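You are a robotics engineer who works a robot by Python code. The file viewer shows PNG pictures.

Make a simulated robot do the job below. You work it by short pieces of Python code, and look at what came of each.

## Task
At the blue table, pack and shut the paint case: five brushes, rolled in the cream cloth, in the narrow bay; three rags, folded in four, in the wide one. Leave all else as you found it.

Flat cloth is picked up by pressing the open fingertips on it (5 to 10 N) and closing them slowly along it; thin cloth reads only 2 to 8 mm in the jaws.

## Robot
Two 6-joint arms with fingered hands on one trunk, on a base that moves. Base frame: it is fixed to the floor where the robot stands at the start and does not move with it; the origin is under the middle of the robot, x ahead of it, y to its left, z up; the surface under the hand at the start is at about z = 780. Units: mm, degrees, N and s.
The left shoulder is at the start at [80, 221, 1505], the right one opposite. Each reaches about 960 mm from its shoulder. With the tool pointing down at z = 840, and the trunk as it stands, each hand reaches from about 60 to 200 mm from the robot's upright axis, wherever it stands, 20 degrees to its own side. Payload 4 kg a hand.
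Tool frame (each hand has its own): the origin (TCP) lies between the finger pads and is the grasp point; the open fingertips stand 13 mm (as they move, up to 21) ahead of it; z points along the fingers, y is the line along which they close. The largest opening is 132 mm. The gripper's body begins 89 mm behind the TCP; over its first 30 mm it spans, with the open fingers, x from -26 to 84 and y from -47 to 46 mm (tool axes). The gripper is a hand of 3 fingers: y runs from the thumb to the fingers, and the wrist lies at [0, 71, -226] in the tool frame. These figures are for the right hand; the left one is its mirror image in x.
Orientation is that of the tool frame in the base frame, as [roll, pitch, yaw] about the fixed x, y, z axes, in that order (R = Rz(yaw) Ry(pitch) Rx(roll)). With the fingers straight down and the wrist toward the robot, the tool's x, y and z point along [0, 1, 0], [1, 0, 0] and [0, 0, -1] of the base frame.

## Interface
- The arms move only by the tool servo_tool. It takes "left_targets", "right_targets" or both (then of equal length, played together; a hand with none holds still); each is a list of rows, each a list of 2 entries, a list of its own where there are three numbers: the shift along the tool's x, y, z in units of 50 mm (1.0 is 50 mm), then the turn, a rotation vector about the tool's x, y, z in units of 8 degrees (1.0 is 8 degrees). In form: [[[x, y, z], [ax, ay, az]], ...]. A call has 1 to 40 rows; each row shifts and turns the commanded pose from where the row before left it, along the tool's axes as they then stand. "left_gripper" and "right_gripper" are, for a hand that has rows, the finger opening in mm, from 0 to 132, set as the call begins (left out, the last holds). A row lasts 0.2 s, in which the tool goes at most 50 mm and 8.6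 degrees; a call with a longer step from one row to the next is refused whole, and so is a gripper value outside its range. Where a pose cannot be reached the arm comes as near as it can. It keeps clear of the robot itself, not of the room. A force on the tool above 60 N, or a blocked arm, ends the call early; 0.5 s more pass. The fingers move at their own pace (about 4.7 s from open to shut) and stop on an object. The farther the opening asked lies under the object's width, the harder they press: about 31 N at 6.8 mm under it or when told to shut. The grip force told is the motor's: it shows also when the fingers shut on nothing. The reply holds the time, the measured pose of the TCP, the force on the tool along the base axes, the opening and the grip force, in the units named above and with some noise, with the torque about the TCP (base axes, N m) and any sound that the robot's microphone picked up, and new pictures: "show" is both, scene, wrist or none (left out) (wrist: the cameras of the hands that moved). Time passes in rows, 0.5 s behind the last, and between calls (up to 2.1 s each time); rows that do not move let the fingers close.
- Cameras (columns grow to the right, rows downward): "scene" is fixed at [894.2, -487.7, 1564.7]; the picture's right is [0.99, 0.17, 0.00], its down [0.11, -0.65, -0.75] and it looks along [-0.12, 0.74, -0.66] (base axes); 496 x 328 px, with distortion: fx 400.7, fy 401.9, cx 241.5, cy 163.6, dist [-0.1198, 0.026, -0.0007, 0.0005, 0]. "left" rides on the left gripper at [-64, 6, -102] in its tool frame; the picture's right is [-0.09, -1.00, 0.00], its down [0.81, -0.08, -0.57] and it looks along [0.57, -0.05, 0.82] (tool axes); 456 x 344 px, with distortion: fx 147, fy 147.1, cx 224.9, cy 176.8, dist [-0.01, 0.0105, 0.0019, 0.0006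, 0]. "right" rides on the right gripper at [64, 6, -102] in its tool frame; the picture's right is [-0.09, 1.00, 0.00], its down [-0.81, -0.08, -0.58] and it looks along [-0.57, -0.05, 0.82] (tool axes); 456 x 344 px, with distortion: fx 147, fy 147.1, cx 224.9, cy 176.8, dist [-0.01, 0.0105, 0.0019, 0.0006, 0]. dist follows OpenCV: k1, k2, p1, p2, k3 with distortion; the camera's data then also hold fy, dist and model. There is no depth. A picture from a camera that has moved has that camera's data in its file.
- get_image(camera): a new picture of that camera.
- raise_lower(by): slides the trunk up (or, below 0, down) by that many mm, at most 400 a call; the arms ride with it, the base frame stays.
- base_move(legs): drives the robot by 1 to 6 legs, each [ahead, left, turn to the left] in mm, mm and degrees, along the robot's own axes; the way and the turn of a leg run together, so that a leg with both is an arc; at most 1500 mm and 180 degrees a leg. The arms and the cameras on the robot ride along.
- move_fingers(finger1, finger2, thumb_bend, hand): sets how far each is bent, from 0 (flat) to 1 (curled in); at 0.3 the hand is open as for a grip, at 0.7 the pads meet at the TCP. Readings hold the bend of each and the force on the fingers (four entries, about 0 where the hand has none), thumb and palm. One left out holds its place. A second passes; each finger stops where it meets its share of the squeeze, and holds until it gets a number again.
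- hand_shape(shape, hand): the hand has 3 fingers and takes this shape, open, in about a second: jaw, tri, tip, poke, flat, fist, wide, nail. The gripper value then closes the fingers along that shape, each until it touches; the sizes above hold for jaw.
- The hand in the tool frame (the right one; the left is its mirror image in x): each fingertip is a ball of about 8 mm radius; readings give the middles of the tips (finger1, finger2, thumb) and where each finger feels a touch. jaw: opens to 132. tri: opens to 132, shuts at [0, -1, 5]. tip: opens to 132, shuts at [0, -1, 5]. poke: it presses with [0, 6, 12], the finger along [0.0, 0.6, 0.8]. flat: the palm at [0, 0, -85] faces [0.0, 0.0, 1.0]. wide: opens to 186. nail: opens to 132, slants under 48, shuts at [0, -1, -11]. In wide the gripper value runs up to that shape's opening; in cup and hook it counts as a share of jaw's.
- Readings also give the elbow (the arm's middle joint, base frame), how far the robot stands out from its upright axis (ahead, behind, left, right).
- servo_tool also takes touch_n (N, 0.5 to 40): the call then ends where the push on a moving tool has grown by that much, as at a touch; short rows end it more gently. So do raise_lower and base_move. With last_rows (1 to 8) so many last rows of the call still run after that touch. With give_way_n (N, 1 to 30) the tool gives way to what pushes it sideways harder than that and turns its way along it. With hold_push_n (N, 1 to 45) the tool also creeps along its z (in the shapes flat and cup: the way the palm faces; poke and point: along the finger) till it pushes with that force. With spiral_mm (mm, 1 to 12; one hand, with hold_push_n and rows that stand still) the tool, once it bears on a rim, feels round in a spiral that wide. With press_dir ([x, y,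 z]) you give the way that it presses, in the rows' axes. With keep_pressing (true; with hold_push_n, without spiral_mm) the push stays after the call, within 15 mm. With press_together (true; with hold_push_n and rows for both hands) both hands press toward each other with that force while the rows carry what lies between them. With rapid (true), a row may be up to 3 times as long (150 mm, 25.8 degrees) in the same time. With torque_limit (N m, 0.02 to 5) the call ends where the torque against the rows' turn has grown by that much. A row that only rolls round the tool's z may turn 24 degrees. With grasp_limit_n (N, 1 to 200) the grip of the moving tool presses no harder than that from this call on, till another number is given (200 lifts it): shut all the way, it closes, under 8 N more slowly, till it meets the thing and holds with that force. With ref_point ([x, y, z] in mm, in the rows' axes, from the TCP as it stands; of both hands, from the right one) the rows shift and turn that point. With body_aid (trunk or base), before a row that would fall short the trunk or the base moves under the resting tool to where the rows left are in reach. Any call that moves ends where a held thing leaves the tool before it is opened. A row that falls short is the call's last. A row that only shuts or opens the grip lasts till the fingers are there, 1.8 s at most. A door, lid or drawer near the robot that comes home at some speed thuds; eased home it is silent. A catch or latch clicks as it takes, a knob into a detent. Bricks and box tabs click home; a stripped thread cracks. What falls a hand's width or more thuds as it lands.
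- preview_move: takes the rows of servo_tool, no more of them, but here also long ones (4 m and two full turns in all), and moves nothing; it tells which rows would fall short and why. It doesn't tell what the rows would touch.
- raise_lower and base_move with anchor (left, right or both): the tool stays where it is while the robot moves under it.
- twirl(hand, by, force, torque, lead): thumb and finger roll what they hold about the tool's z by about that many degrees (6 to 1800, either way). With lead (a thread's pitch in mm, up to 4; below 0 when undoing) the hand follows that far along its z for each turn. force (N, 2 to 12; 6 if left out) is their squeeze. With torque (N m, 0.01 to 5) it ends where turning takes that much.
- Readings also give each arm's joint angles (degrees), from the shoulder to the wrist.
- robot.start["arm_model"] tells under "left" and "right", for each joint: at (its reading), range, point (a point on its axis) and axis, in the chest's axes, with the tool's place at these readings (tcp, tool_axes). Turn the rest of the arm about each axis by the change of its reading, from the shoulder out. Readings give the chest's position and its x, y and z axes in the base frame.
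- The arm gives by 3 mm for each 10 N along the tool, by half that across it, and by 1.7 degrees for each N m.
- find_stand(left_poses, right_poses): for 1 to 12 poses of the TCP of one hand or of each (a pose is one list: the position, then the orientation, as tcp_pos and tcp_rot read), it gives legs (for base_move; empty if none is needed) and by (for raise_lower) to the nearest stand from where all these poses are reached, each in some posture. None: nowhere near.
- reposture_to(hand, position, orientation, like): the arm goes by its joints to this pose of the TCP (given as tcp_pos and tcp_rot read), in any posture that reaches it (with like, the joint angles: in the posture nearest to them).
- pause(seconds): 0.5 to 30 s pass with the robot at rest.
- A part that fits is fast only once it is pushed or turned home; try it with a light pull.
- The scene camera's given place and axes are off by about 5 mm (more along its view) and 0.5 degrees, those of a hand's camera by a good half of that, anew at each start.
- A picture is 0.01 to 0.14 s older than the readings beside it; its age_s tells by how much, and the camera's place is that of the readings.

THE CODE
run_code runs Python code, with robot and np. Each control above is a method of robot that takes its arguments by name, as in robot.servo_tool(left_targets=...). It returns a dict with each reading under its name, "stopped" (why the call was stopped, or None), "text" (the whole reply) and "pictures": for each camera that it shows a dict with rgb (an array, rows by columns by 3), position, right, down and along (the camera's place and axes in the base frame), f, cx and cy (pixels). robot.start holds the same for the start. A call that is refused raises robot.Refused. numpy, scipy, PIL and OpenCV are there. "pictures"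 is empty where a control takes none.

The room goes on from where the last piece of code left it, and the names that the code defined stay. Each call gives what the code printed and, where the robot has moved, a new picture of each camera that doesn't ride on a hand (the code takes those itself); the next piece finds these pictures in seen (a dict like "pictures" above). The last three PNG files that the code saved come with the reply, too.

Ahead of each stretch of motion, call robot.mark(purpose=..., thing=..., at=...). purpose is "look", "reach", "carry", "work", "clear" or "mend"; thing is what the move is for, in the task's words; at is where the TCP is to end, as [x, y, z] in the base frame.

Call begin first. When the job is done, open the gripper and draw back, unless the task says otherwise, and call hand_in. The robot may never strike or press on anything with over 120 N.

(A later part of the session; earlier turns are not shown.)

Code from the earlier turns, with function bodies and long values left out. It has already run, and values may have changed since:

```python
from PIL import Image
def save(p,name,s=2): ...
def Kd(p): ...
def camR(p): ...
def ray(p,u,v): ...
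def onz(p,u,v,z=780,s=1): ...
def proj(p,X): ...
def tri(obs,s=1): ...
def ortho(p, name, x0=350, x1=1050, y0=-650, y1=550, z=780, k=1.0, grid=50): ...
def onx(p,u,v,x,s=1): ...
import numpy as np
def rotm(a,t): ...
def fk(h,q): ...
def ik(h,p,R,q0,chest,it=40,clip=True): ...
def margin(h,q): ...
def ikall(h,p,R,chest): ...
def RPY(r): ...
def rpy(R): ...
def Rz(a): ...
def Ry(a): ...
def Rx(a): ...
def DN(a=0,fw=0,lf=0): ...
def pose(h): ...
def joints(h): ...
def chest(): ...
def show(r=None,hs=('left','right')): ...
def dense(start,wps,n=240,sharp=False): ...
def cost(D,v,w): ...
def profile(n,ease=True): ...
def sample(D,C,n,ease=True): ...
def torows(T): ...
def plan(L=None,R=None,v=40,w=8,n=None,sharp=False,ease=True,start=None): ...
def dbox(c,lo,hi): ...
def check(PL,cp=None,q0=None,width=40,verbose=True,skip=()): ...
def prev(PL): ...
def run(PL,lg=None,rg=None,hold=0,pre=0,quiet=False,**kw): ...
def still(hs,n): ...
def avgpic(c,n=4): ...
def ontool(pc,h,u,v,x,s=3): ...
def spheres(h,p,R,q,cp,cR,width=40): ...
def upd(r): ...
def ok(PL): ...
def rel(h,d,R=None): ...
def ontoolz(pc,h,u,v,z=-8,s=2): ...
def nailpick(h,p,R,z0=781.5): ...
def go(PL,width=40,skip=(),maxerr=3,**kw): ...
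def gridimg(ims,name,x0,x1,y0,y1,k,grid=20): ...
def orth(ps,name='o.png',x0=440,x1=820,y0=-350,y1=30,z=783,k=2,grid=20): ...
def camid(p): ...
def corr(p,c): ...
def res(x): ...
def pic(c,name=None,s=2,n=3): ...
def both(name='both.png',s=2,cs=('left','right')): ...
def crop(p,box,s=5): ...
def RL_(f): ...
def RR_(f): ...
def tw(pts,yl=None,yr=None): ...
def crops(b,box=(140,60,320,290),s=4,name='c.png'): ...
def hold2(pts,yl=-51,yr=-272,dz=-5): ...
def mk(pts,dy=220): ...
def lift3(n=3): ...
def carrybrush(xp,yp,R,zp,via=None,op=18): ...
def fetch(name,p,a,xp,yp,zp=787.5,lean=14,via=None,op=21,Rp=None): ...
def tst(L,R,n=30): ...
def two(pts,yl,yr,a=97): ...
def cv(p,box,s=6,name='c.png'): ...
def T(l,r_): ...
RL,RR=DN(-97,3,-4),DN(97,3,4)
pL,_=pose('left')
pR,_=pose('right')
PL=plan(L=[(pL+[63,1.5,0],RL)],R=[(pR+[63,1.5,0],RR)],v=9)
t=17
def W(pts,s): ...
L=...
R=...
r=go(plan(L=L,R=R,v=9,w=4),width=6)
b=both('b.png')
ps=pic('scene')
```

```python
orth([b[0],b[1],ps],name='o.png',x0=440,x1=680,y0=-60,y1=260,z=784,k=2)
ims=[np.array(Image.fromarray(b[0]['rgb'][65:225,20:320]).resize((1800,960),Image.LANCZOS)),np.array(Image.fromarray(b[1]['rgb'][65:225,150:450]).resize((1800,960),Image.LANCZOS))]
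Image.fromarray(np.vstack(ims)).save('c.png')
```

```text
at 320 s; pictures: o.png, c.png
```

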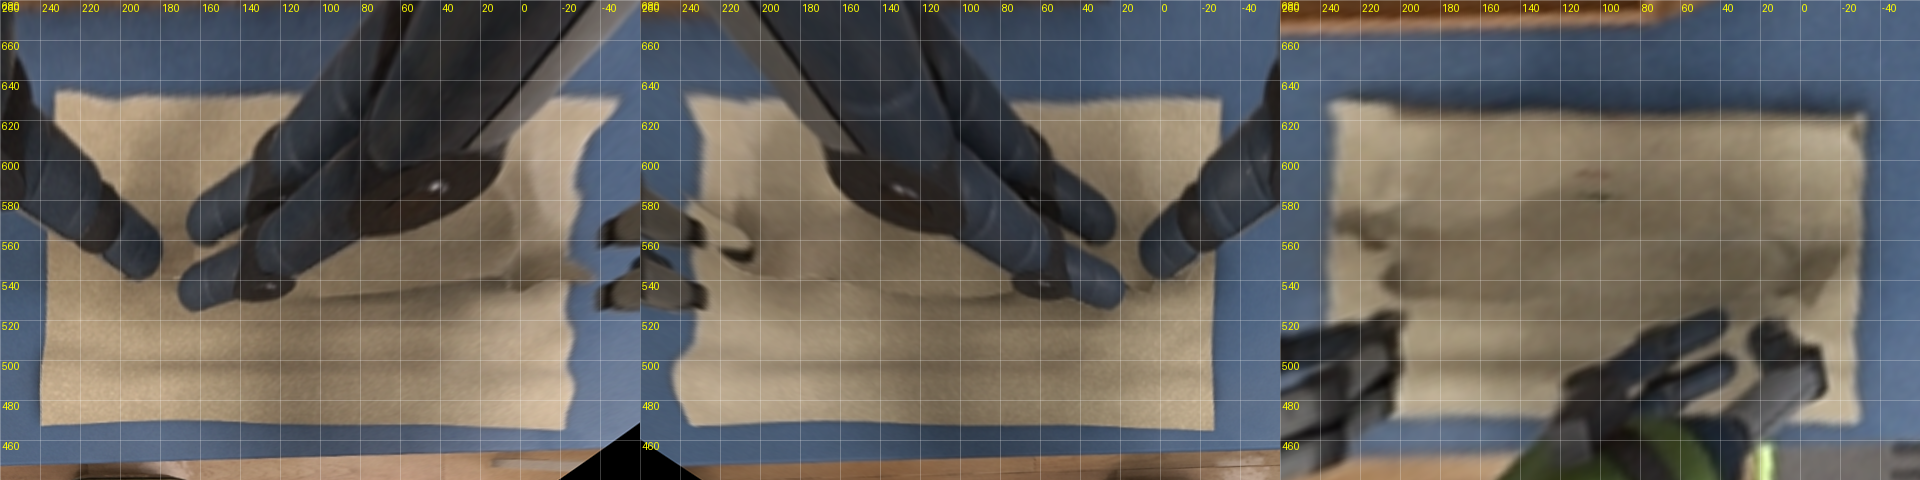

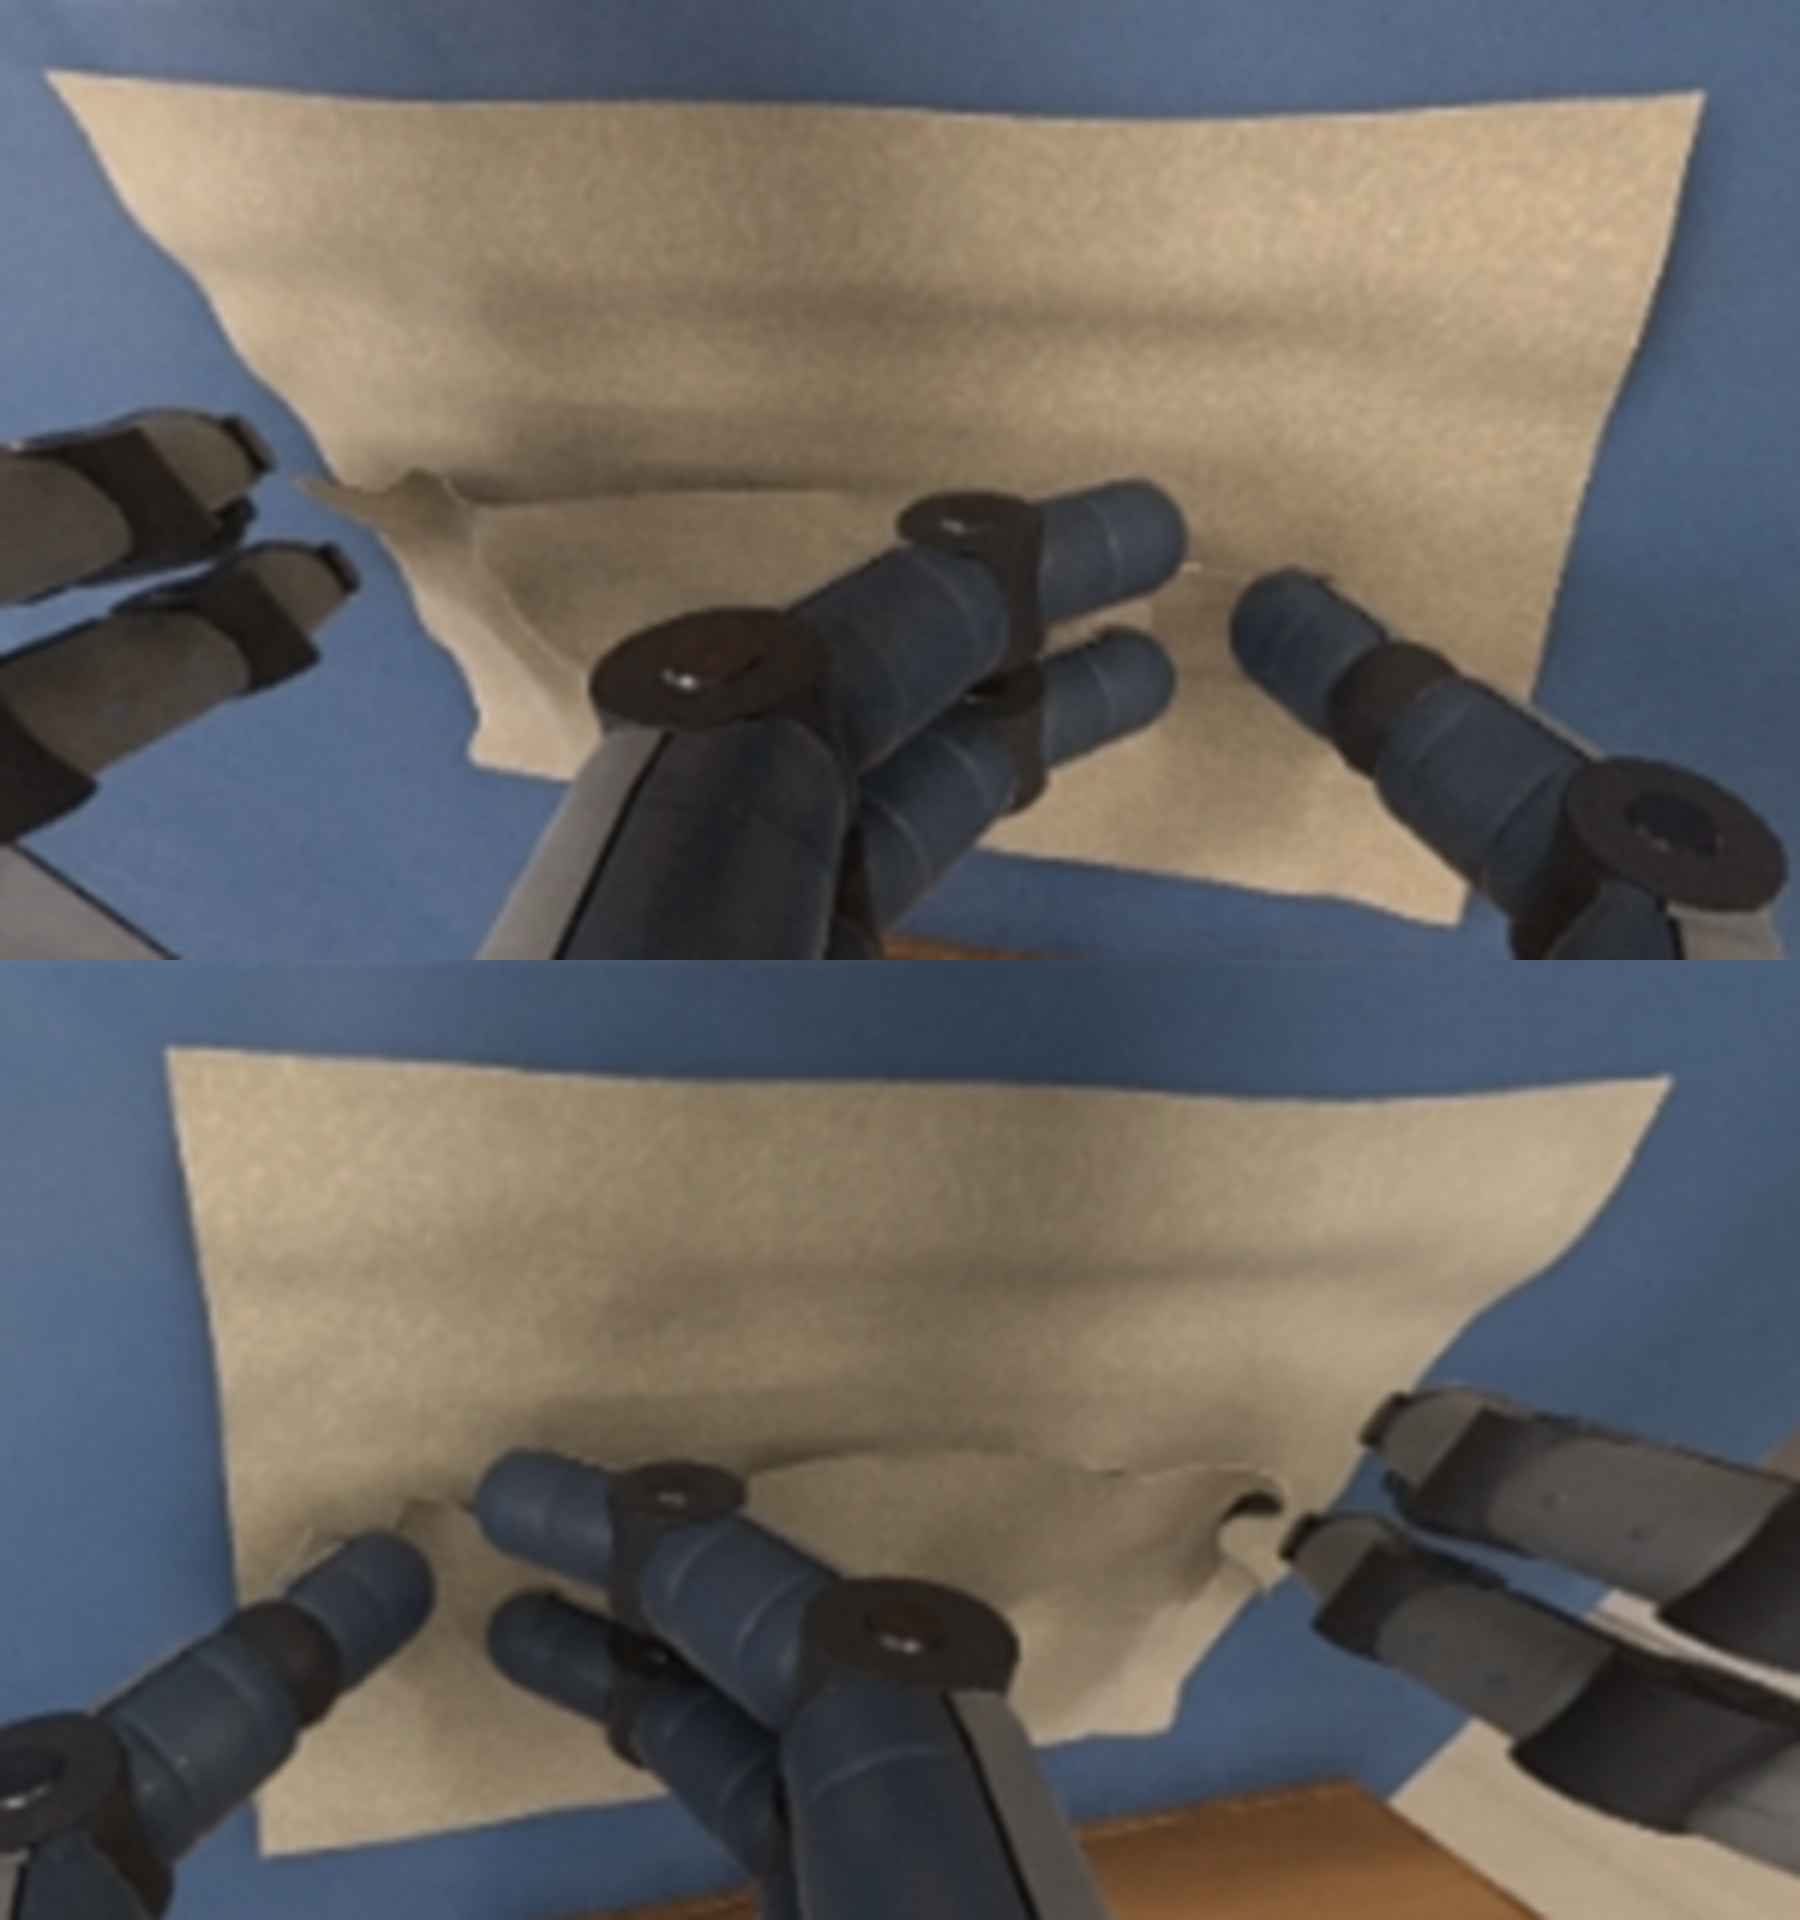

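```python
robot.mark(purpose='work',thing='cream cloth, roll the bundle snug',at=[612,95,807])
RR=DN(97,0,0)
PL=plan(R=[([550,55,835],DN(97,0,5)),([572,95,825],RR),([572,95,812],RR)],L=[([500,250,840],DN(-97,6,-15)),([490,268,835],DN(-97,6,-15))],v=16,w=4)
r=go(PL,width=8)
r=run(plan(R=[([572,95,800],RR)],v=2,ease=False),touch_n=3)
pr=pic('right','r.png',2)
```

```text
left rows 10 ikerr 0.3 margin 21 maxstep 2 qend [-20. -16. 102. -27. -86. -72.] {}
right rows 10 ikerr 0.3 margin 14 maxstep 5 qend [-36.  12.  67. -35. -99. -60.] {}
  arms gap (-28, 4, 'wrist', 'wrist')
t 323.4 stopped None base [129.7, 128.3, 0.4] chest [130.0, 127.9, 1500.9] 
  left [491.0, 267.7, 835.0] [165.9, -7.5, -5.5] F [0.2, 0.7, 0.1] w 8.1 g 0.2 q [-20.4 -16.7 102.8 -27.  -86.2 -71.8] ff [0.0, 0.1, 0.0, 0.0, 0.0, 0.0]
  right [571.4, 95.8, 811.5] [-179.9, -0.4, -173.0] F [0.2, 0.7, -1.0] w 5.8 g 0.0 q [-35.9  11.2  67.8 -34.5 -99.5 -60.5] ff [0.0, 0.1, 0.0, 0.0, 0.2, 0.0]
t 324.9 stopped stopped in row 5 (right hand): the force on the tool changed by as much as was asked; the commanded pose now lies on the row's line, as far along as the tool got base [129.7, 128.3, 0.4] chest [130.3, 127.8, 1500.9] 
  right [572.1, 95.5, 806.4] [-180.0, 0.0, -172.9] F [-0.4, 0.8, 0.7] w 5.5 g 0.1 q [-35.9  11.3  66.8 -34.6 -98.5 -59.7] ff [1.2, 0.0, 0.1, 0.0, 0.0, 0.0]
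at 325 s; pictures: scene, r.png
```

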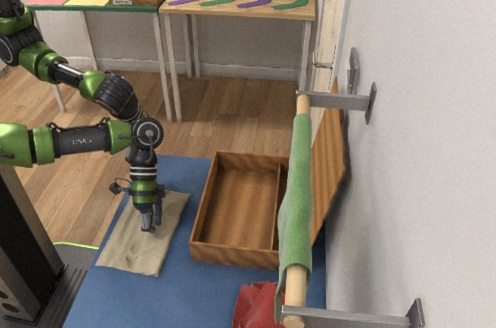

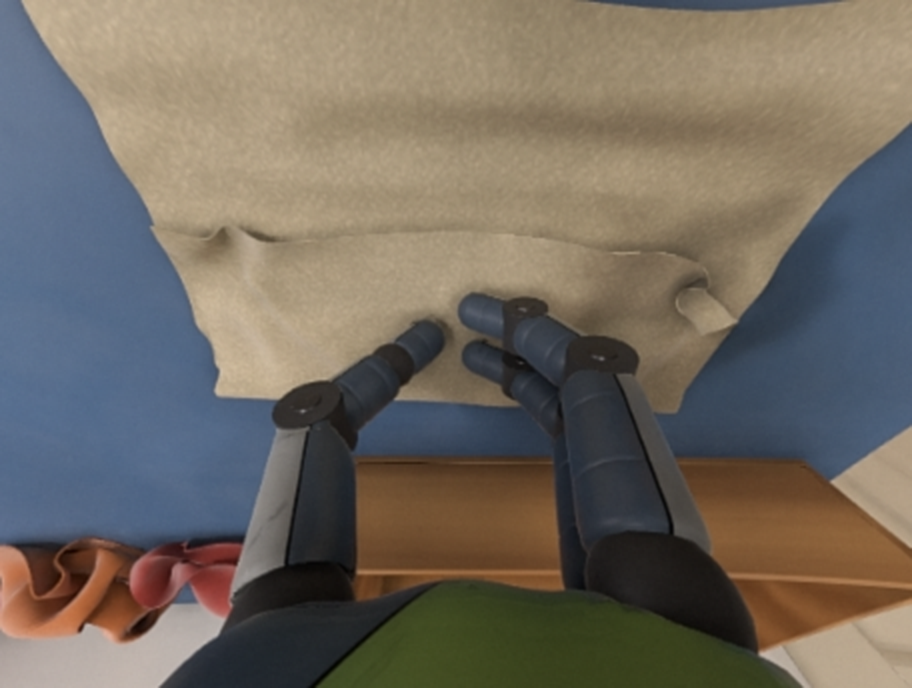

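```python
PL=plan(R=[([570,95.5,809.5],RR),([562,95.5,809],RR),([560,95.5,805.9],RR),([588,95.5,805.9],RR)],v=5,sharp=True,ease=False)
r=run(PL)
pr2=pic('right','r.png',2); ps=pic('scene'); cv(ps,(70,170,210,290),7)
```

```text
t 327.9 stopped None base [129.7, 128.3, 0.4] chest [129.9, 128.0, 1500.9] 
  right [587.6, 95.5, 806.2] [-180.0, 0.0, -173.0] F [-0.1, 0.9, 0.6] w 6.1 g 0.1 q [-34.7  13.6  63.6 -34.9 -97.1 -60.2] ff [0.1, 1.5, 0.0, 0.0, 0.3, 0.0]
at 328 s; pictures: scene, r.png, c.png
```

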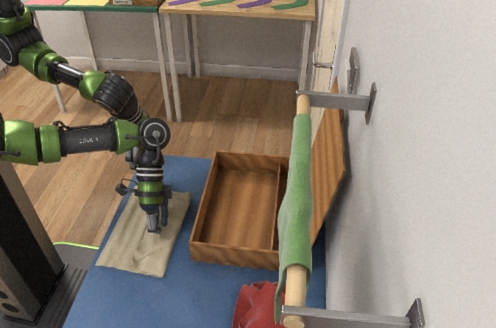

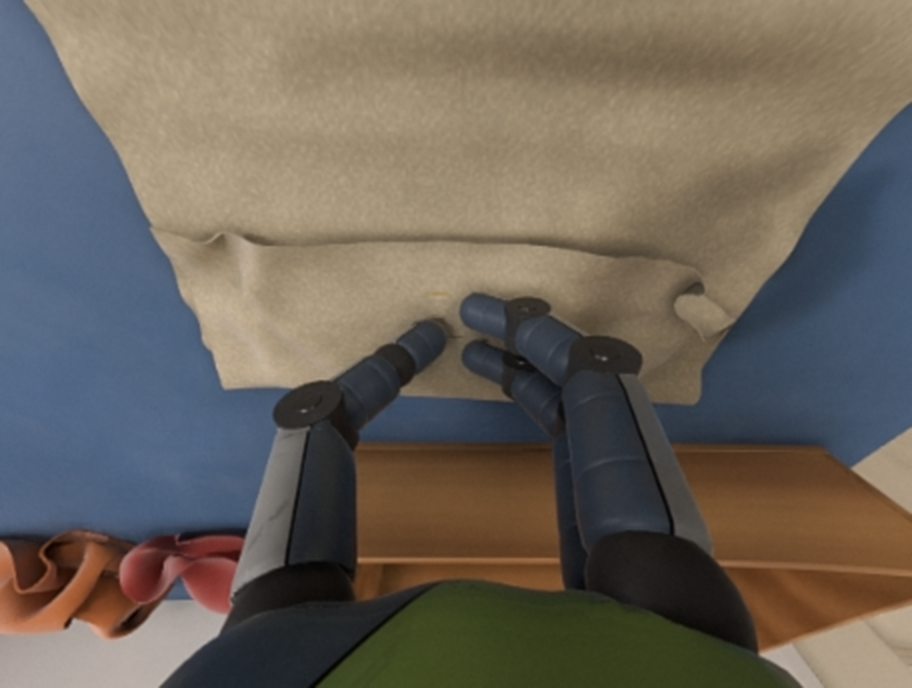

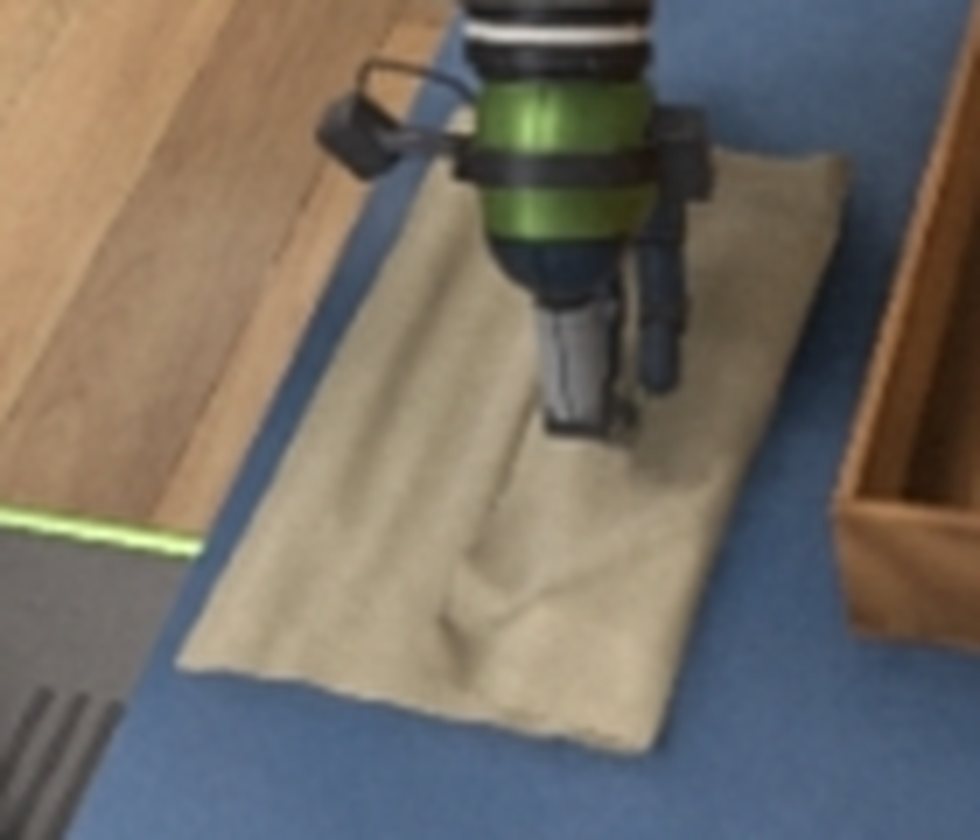

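```python
print('yellow top',np.round(onz(pr2,437,295,793,2),1),'green',np.round(onz(pr2,455,336,793,2),1))
for z in (784,789): print('edge',z,[np.round(onz(pr2,u,v,z,2)[:2]) for u,v in [(290,245),(440,240),(560,250),(660,260)]])
print('far',[np.round(onz(pr2,u,v,790,2)[:2]) for u,v in [(230,388),(450,397),(690,404)]])
print('far scene',[np.round(onz(ps,70+u/7,170+v/7,786)[:2]) for u,v in [(655,745),(745,480),(845,190)]])
print('edge scene',[np.round(onz(ps,70+u/7,170+v/7,789)[:2]) for u,v in [(497,500),(525,420)]])
print('near',np.round(onz(ps,70+180/7,170+665/7,782)),np.round(onz(ps,70+340/7,170+350/7,782)))
```

```text
yellow top [572.1  89.9 793. ] green [592.3  98.5 793. ]
edge 784 [array([556.,  28.]), array([552.,  91.]), array([554., 141.]), array([557., 185.])]
edge 789 [array([554.,  31.]), array([550.,  91.]), array([553., 139.]), array([555., 181.])]
far [array([631., -23.]), array([634.,  98.]), array([634., 233.])]
far scene [array([639., -31.]), array([638.,  77.]), array([637., 217.])]
edge scene [array([556.,  52.]), array([554.,  87.])]
near [471. -28. 782.] [472. 111. 782.]
at 328 s; pictures: none, as the robot has not moved
```

```python
PL=plan(R=[([586,95.5,809.5],RR),([570,95.5,809.5],RR),([567,95.5,805.8],RR),([582,95.5,805.8],RR),([582,95.5,816],RR)],v=6,sharp=True,ease=False)
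r=run(PL,quiet=True)
robot.mark(purpose='reach',thing='cream cloth, near corners',at=[478,-3,800])
RL,RR=DN(-97,3,-5),DN(97,3,5)
PL=plan(R=[([545,45,835],DN(97,2,5)),([490,2,822],RR),([479,-2,806],RR)],L=[([488,255,833],DN(-97,5,-13)),([481,224,820],RL),([479,216,806],RL)],v=20,w=4)
r=go(PL,width=23,lg=23,rg=23)
b=both('b.png'); ps=pic('scene'); orth([b[0],b[1],ps],name='o.png',x0=440,x1=680,y0=-60,y1=260,z=784,k=2)
```

```text
left rows 10 ikerr 0.2 margin 18 maxstep 3 qend [-36.  -9.  90. -32. -96. -59.] {}
right rows 10 ikerr 0.2 margin 16 maxstep 6 qend [-29. -12.  93. -34. -93. -64.] {}
  arms gap (-32, 10, 'wrist', 'wrist')
t 333.7 stopped None base [129.7, 128.3, 0.4] chest [129.6, 127.0, 1501.0] 
  left [478.5, 215.9, 805.7] [175.3, -3.8, -6.8] F [0.6, 0.5, 0.7] w 24.4 g 0.1 q [-36.5  -9.4  90.8 -32.3 -96.4 -58.8] ff [0.1, 0.1, 0.0, 0.0, 0.1, 0.0]
  right [479.4, -2.3, 805.7] [175.0, 3.7, -173.4] F [-0.1, 0.3, -1.1] w 22.6 g 0.0 q [-29.  -12.9  94.  -33.4 -92.5 -64.1] ff [0.0, 0.0, 0.0, 0.0, 0.0, 0.0]
at 334 s; pictures: scene, b.png, o.png
```

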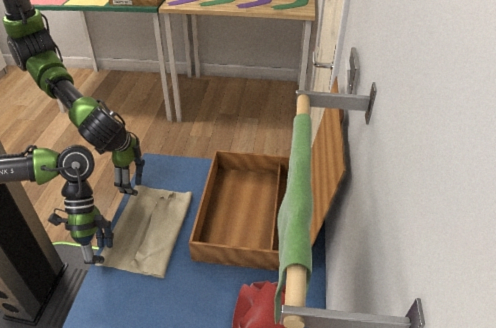

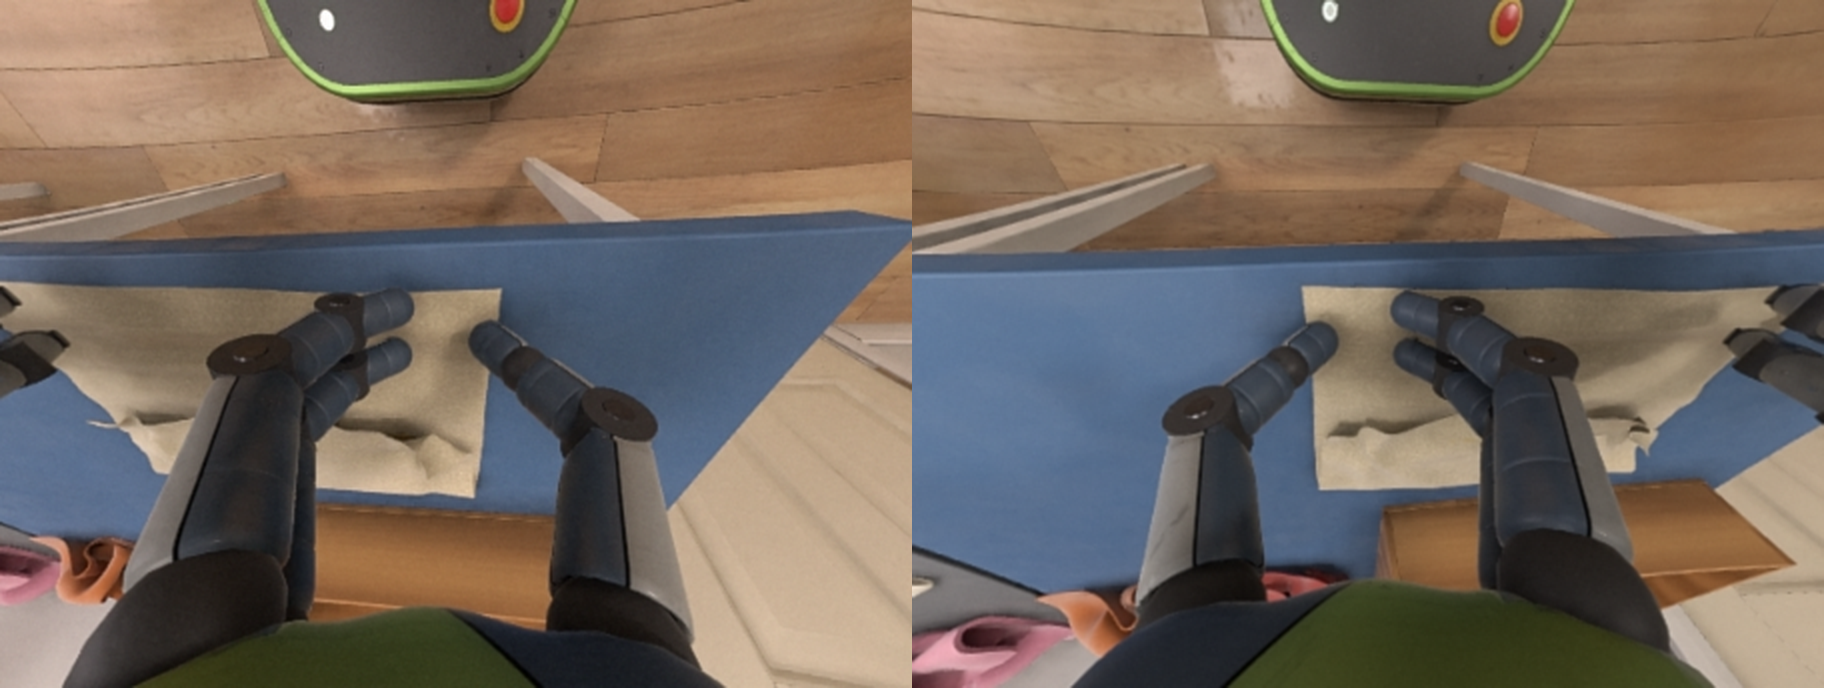

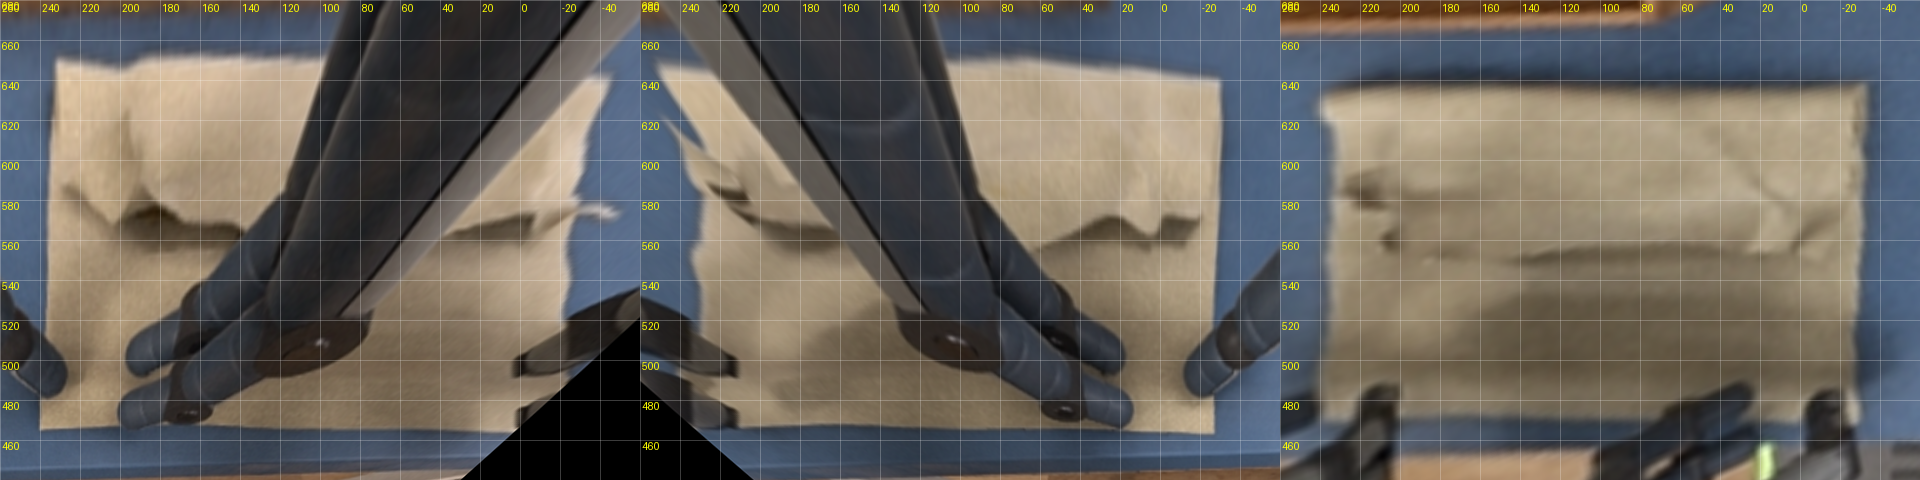

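```python
RP=DN(97.6,0,0)
for (a,fw,t,y) in [(-97,25,-20,115),(-97,20,-25,115),(-130,15,-25,115),(-150,12,-25,115),(-97,30,-15,115)]:
    RH=DN(a,fw,t)
    PL=plan(L=[([474,180,830],DN((a-97)/2,fw*0.8,t)),([477,y,815],RH),([477,y,798],RH)],R=[([520,30,835],DN(97,0,5)),([555,95,825],RP),([555,95,797],RP)],v=20,w=6)
    print(a,fw,t); check(PL,width=40); print(ok(PL))
```

```text
-97 25 -20
left rows 11 ikerr 0.3 margin 20 maxstep 6 qend [-54. -12.  88. -33. -83. -24.] {}
right rows 11 ikerr 0.2 margin 13 maxstep 5 qend [-37.  10.  66. -34. -98. -58.] {}
  arms gap (-33, 9, 'wrist', 'forearm')
True
-97 20 -25
left rows 11 ikerr 0.3 margin 20 maxstep 5 qend [-48. -13.  90. -27. -78. -31.] {}
right rows 11 ikerr 0.2 margin 13 maxstep 5 qend [-37.  10.  66. -34. -98. -58.] {}
  arms gap (-29, 9, 'wrist', 'forearm')
PREVIEW: left hand would fall short: row 9 (row 9: the arm would meet the other arm; short by 8.0 mm and 1.0 degrees; another posture of the arm reaches the last pose; with body_aid the robot looks for a place from which the rows are in reach)
left fingertips at the last pose, as now bent (base frame): [[466.0, 95.0, 797.0], [488.0, 95.0, 806.0], [481.0, 132.0, 787.0]]
right fingertips at the last pose, as now bent (base frame): [[540.0, 112.0, 792.0], [564.0, 116.0, 791.0], [557.0, 74.0, 793.0]]
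False
-130 15 -25
left rows 11 ikerr 0.3 margin 20 maxstep 6 qend [-49. -15.  91. -39. -64. -54.] {}
right rows 11 ikerr 0.2 margin 13 maxstep 5 qend [-37.  10.  66. -34. -98. -58.] {}
  arms gap (-29, 0, 'wrist', 'wrist')
True
-150 12 -25
left rows 13 ikerr 0.2 margin 20 maxstep 6 qend [-47. -17.  91. -43. -50. -69.] {}
right rows 13 ikerr 0.3 margin 13 maxstep 4 qend [-37.  10.  66. -34. -98. -58.] {}
  arms gap (-29, 0, 'wrist', 'wrist')
True
-97 30 -15
left rows 11 ikerr 0.2 margin 20 maxstep 7 qend [-59. -10.  85. -38. -87. -17.] {}
right rows 11 ikerr 0.2 margin 13 maxstep 5 qend [-37.  10.  66. -34. -98. -58.] {}
  arms gap (-30, 9, 'wrist', 'forearm')
PREVIEW: right hand would fall short: row 9 (row 9: the arm would meet the other arm; short by 7.0 mm and 1.0 degrees; the last pose is in reach with the trunk moved by -100.0 mm; with body_aid the robot looks for a place from which the rows are in reach)
left fingertips at the last pose, as now bent (base frame): [[467.0, 95.0, 792.0], [488.0, 94.0, 804.0], [481.0, 134.0, 791.0]]
right fingertips at the last pose, as now bent (base frame): [[540.0, 112.0, 792.0], [564.0, 116.0, 791.0], [557.0, 74.0, 793.0]]
False
at 334 s; pictures: scene
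```

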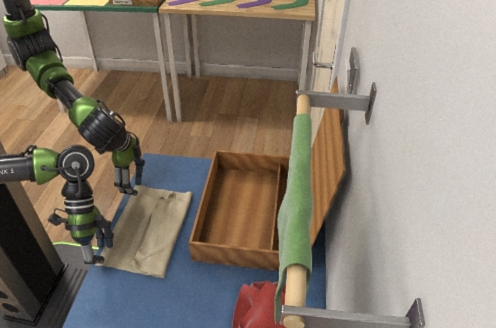

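```python
RP=DN(97.8,0,0); RH=DN(-135,16,-27)
for t in [[-12,11,5],[12,11,5],[0,-12,4]]: print(np.round(RH@np.array(t),1))
robot.mark(purpose='reach',thing='cream cloth, cinch the bundle',at=[555,103,797])
PL=plan(L=[([474,215,825],DN(-105,10,-18)),([470,180,830],DN(-125,16,-27)),([474,135,818],RH),([476,114,806],RH)],R=[([510,15,828],DN(97,1,4)),([548,85,835],RP),([554.5,103,825],RP),([554.5,103,808],RP)],n=13)
r=go(PL,width=74,lg=6,rg=74)
b=both('b.png'); ps=pic('scene'); cv(ps,(70,130,210,290),6)
```

```text
[-14.3  -3.6  -8.6]
[  2.1 -16.6   3.3]
[ 9.3  6.9 -5.2]
left rows 13 ikerr 0.2 margin 20 maxstep 5 qend [-49. -17.  93. -41. -60. -55.] {}
right rows 13 ikerr 0.2 margin 12 maxstep 4 qend [ -38.   10.   68.  -34. -100.  -59.] {}
  arms gap (-29, 0, 'wrist', 'wrist')
t 336.8 stopped None base [129.7, 128.3, 0.4] chest [130.0, 127.8, 1500.9] 
  left [476.2, 114.3, 806.9] [170.2, -29.6, -38.6] F [-0.2, 0.1, 0.6] w 4.9 g 0.1 q [-50.1 -17.6  93.3 -41.8 -60.2 -54.3] ff [0.0, 0.1, 0.0, 0.1, 0.1, 0.0]
  right [553.3, 104.0, 807.5] [-179.9, 0.2, -172.3] F [-0.4, 0.0, -0.4] w 74.2 g 0.1 q [ -38.4    9.3   69.5  -34.2 -100.1  -58.5] ff [0.1, 0.0, 0.1, 0.1, 0.0, 0.0]
at 337 s; pictures: scene, b.png, c.png
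```

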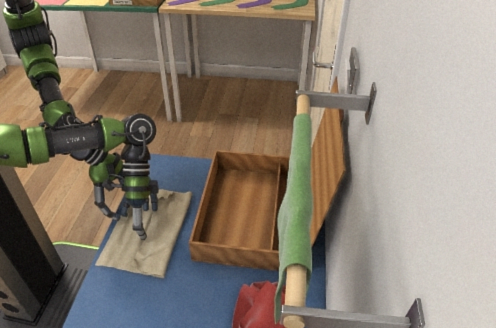

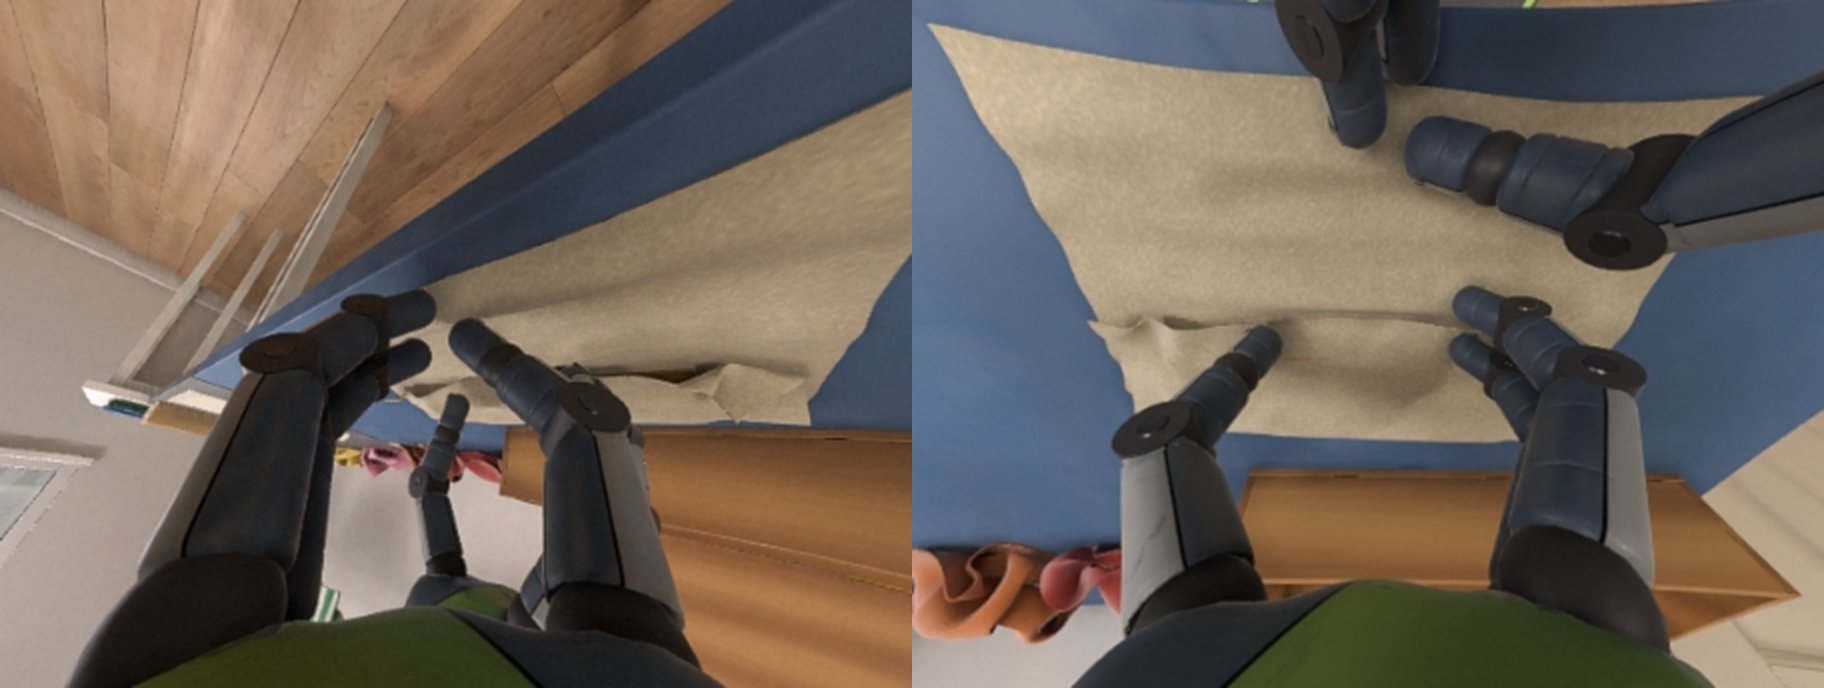

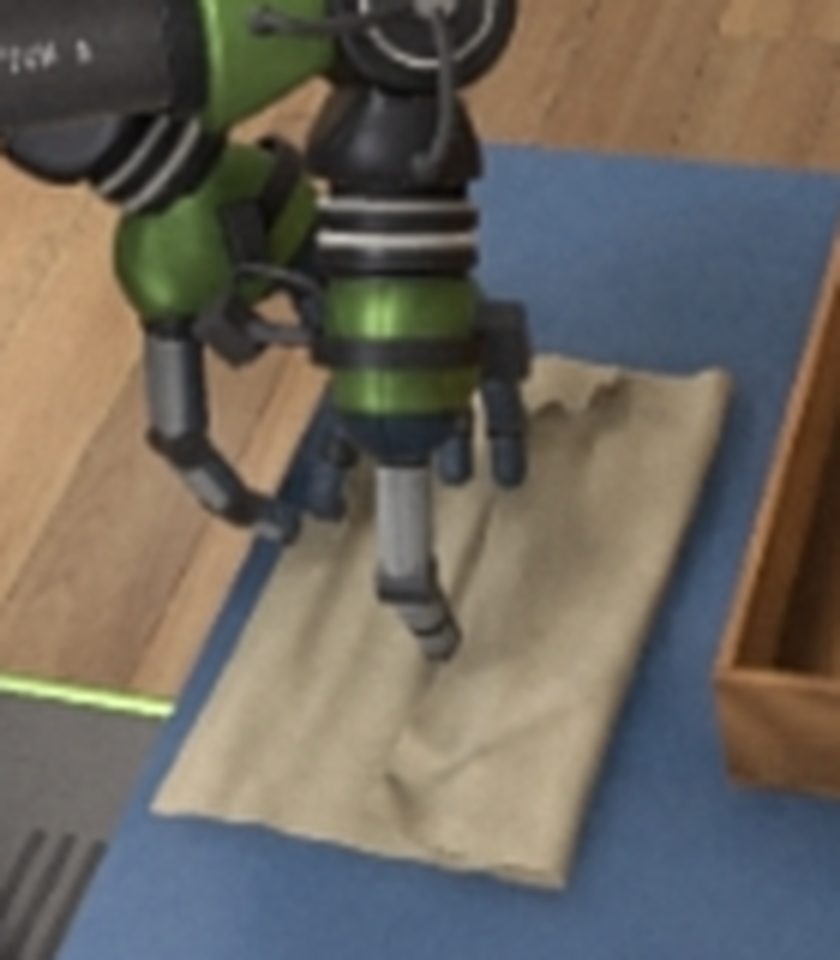

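```python
yx=onz(b[1],1320-912,358,793,2); print('yellow',np.round(yx,1),'edge',np.round(onz(b[1],1340-912,316,790,2),1))
RH=DN(-135,13,-28)
for t in r['left_fingertips']: print(np.round(RH@np.array(t),1))
P,R=pose('right')
for t in r['right_fingertips']: print(np.round(P+R@np.array(t),1))
r=go(plan(L=[([485,113,802],RH),([485,113,790],RH)],v=3.5,w=2,ease=False,sharp=True),width=6,touch_n=3)
r=run(still(['left'],2),hold_push_n=6,keep_pressing=True)
xc=yx[0]-16.5-6.5; print(xc)
robot.mark(purpose='work',thing='cream cloth, cinch the bundle',at=[xc,103,797])
r=run(plan(R=[([xc,103.5,804],RP),([xc,103.5,797],RP)],v=3,ease=False),touch_n=4)
b=both('b.png')
```

```text
yellow [573.   84.6 793. ] edge [550.6  94.3 790. ]
[-14.   -3.2  -7.7]
[  2.5 -16.7   3. ]
[ 8.7  6.5 -6. ]
[535.5 146.4 801.8]
[559.4 150.  801.8]
[559.2  58.1 804.2]
left rows 7 ikerr 0.2 margin 49 maxstep 2 qend [-45. -15.  89. -38. -55. -60.] {}
  arms gap (-9, 3, 'wrist', 'forearm')
t 338.6 stopped stopped in row 7 (left hand): the force on the tool changed by as much as was asked; the commanded pose now lies on the row's line, as far along as the tool got base [129.7, 128.3, 0.4] chest [130.5, 127.7, 1500.8] 
  left [485.3, 113.2, 798.4] [167.5, -28.0, -38.5] F [0.4, -0.1, 0.4] w 5.2 g 0.2 q [-46.1 -15.9  91.3 -37.5 -57.2 -60. ] ff [0.1, 0.0, 0.1, 0.0, 0.1, 0.0]
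t 339.4 stopped None base [129.7, 128.3, 0.4] chest [129.2, 128.1, 1501.0] 
  left [485.4, 112.5, 797.7] [167.5, -28.1, -38.4] F [-0.1, 1.7, 6.6] w 6.1 g 0.1 q [-46.1 -15.7  90.9 -37.6 -57.  -59.8] ff [3.5, 0.0, 0.1, 0.0, 2.9, 0.0]
550.0025862920912
t 340.7 stopped None base [129.7, 128.3, 0.4] chest [129.4, 127.9, 1500.9] 
  right [550.4, 103.4, 797.0] [-179.9, 0.2, -172.3] F [-0.6, 0.7, -0.4] w 74.2 g 0.1 q [-38.6   9.5  67.4 -33.9 -98.6 -57.3] ff [0.0, 0.0, 0.0, 0.0, 0.0, 0.0]
at 341 s; pictures: scene, b.png
```

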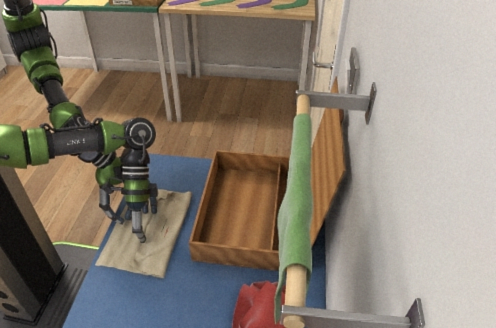

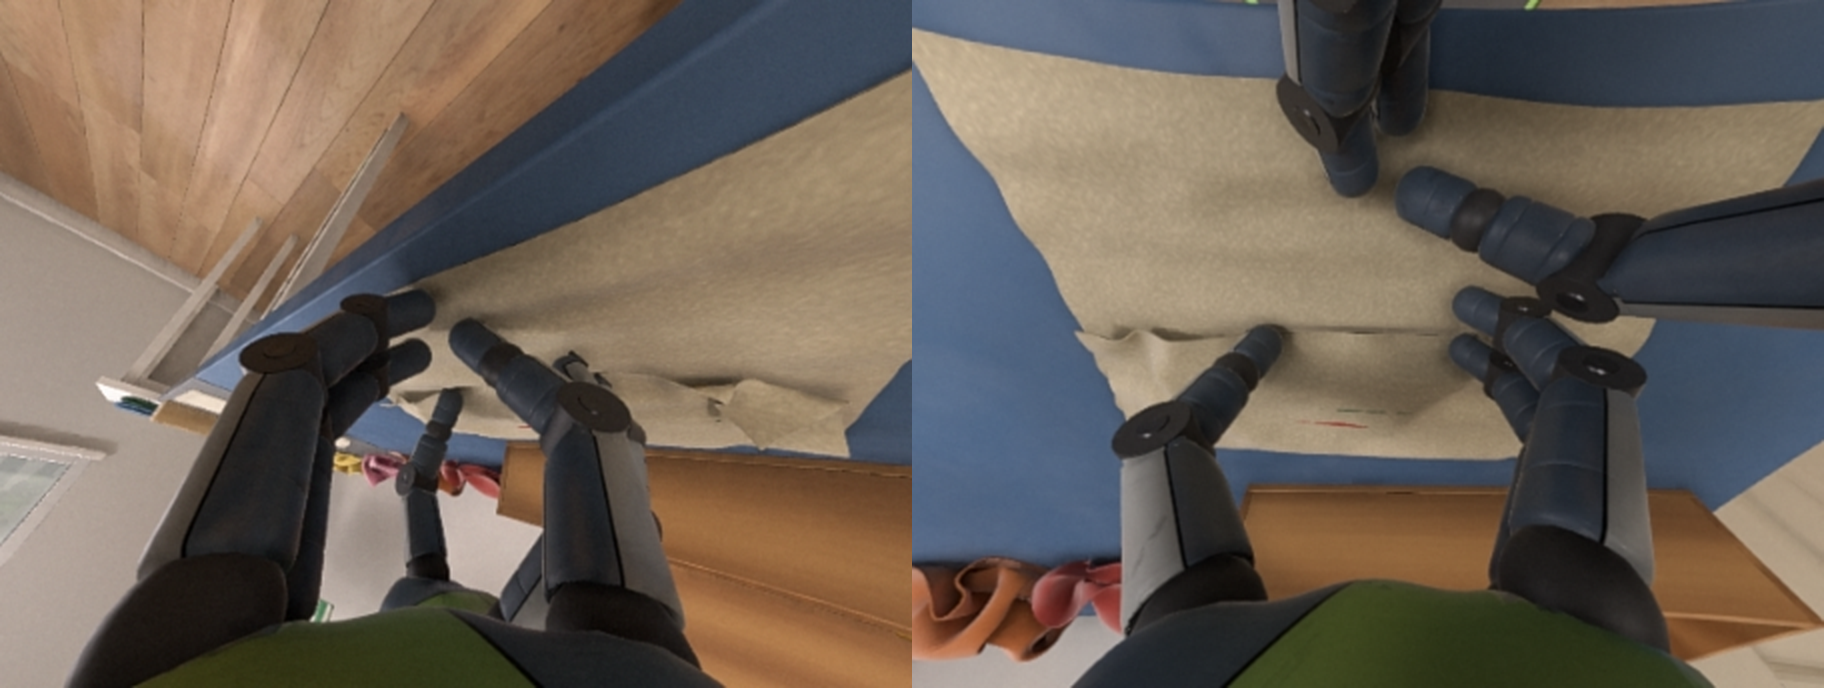

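```python
print('green',np.round(onz(b[1],1360-912,411,792,2),1),'red',np.round(onz(b[1],1335-912,424,792,2),1))
RP=DN(97.8,0,1.5)
robot.mark(purpose='work',thing='cream cloth, cinch the bundle',at=[582,103.5,796])
r=run(plan(R=[([554,103.5,796.2],RP),([582,103.5,796.2],RP)],v=4,ease=False),touch_n=5)
print(r['left_wrist_force'])
b=both('b.png'); ps=pic('scene'); cv(ps,(70,160,210,290),7)
```

```text
green [596.5 105.1 792. ] red [607.2  91.9 792. ]
t 342.9 stopped None base [129.7, 128.3, 0.4] chest [129.1, 128.0, 1501.0] 
  right [581.0, 103.8, 796.0] [178.6, 0.1, -172.3] F [0.1, 0.1, -0.5] w 73.4 g 0.0 q [-35.5  13.5  62.1 -33.6 -95.1 -59. ] ff [0.0, 0.1, 0.0, 0.0, 0.1, 0.0]
[-1.3, 1.3, 8.5]
at 343 s; pictures: scene, b.png, c.png
```

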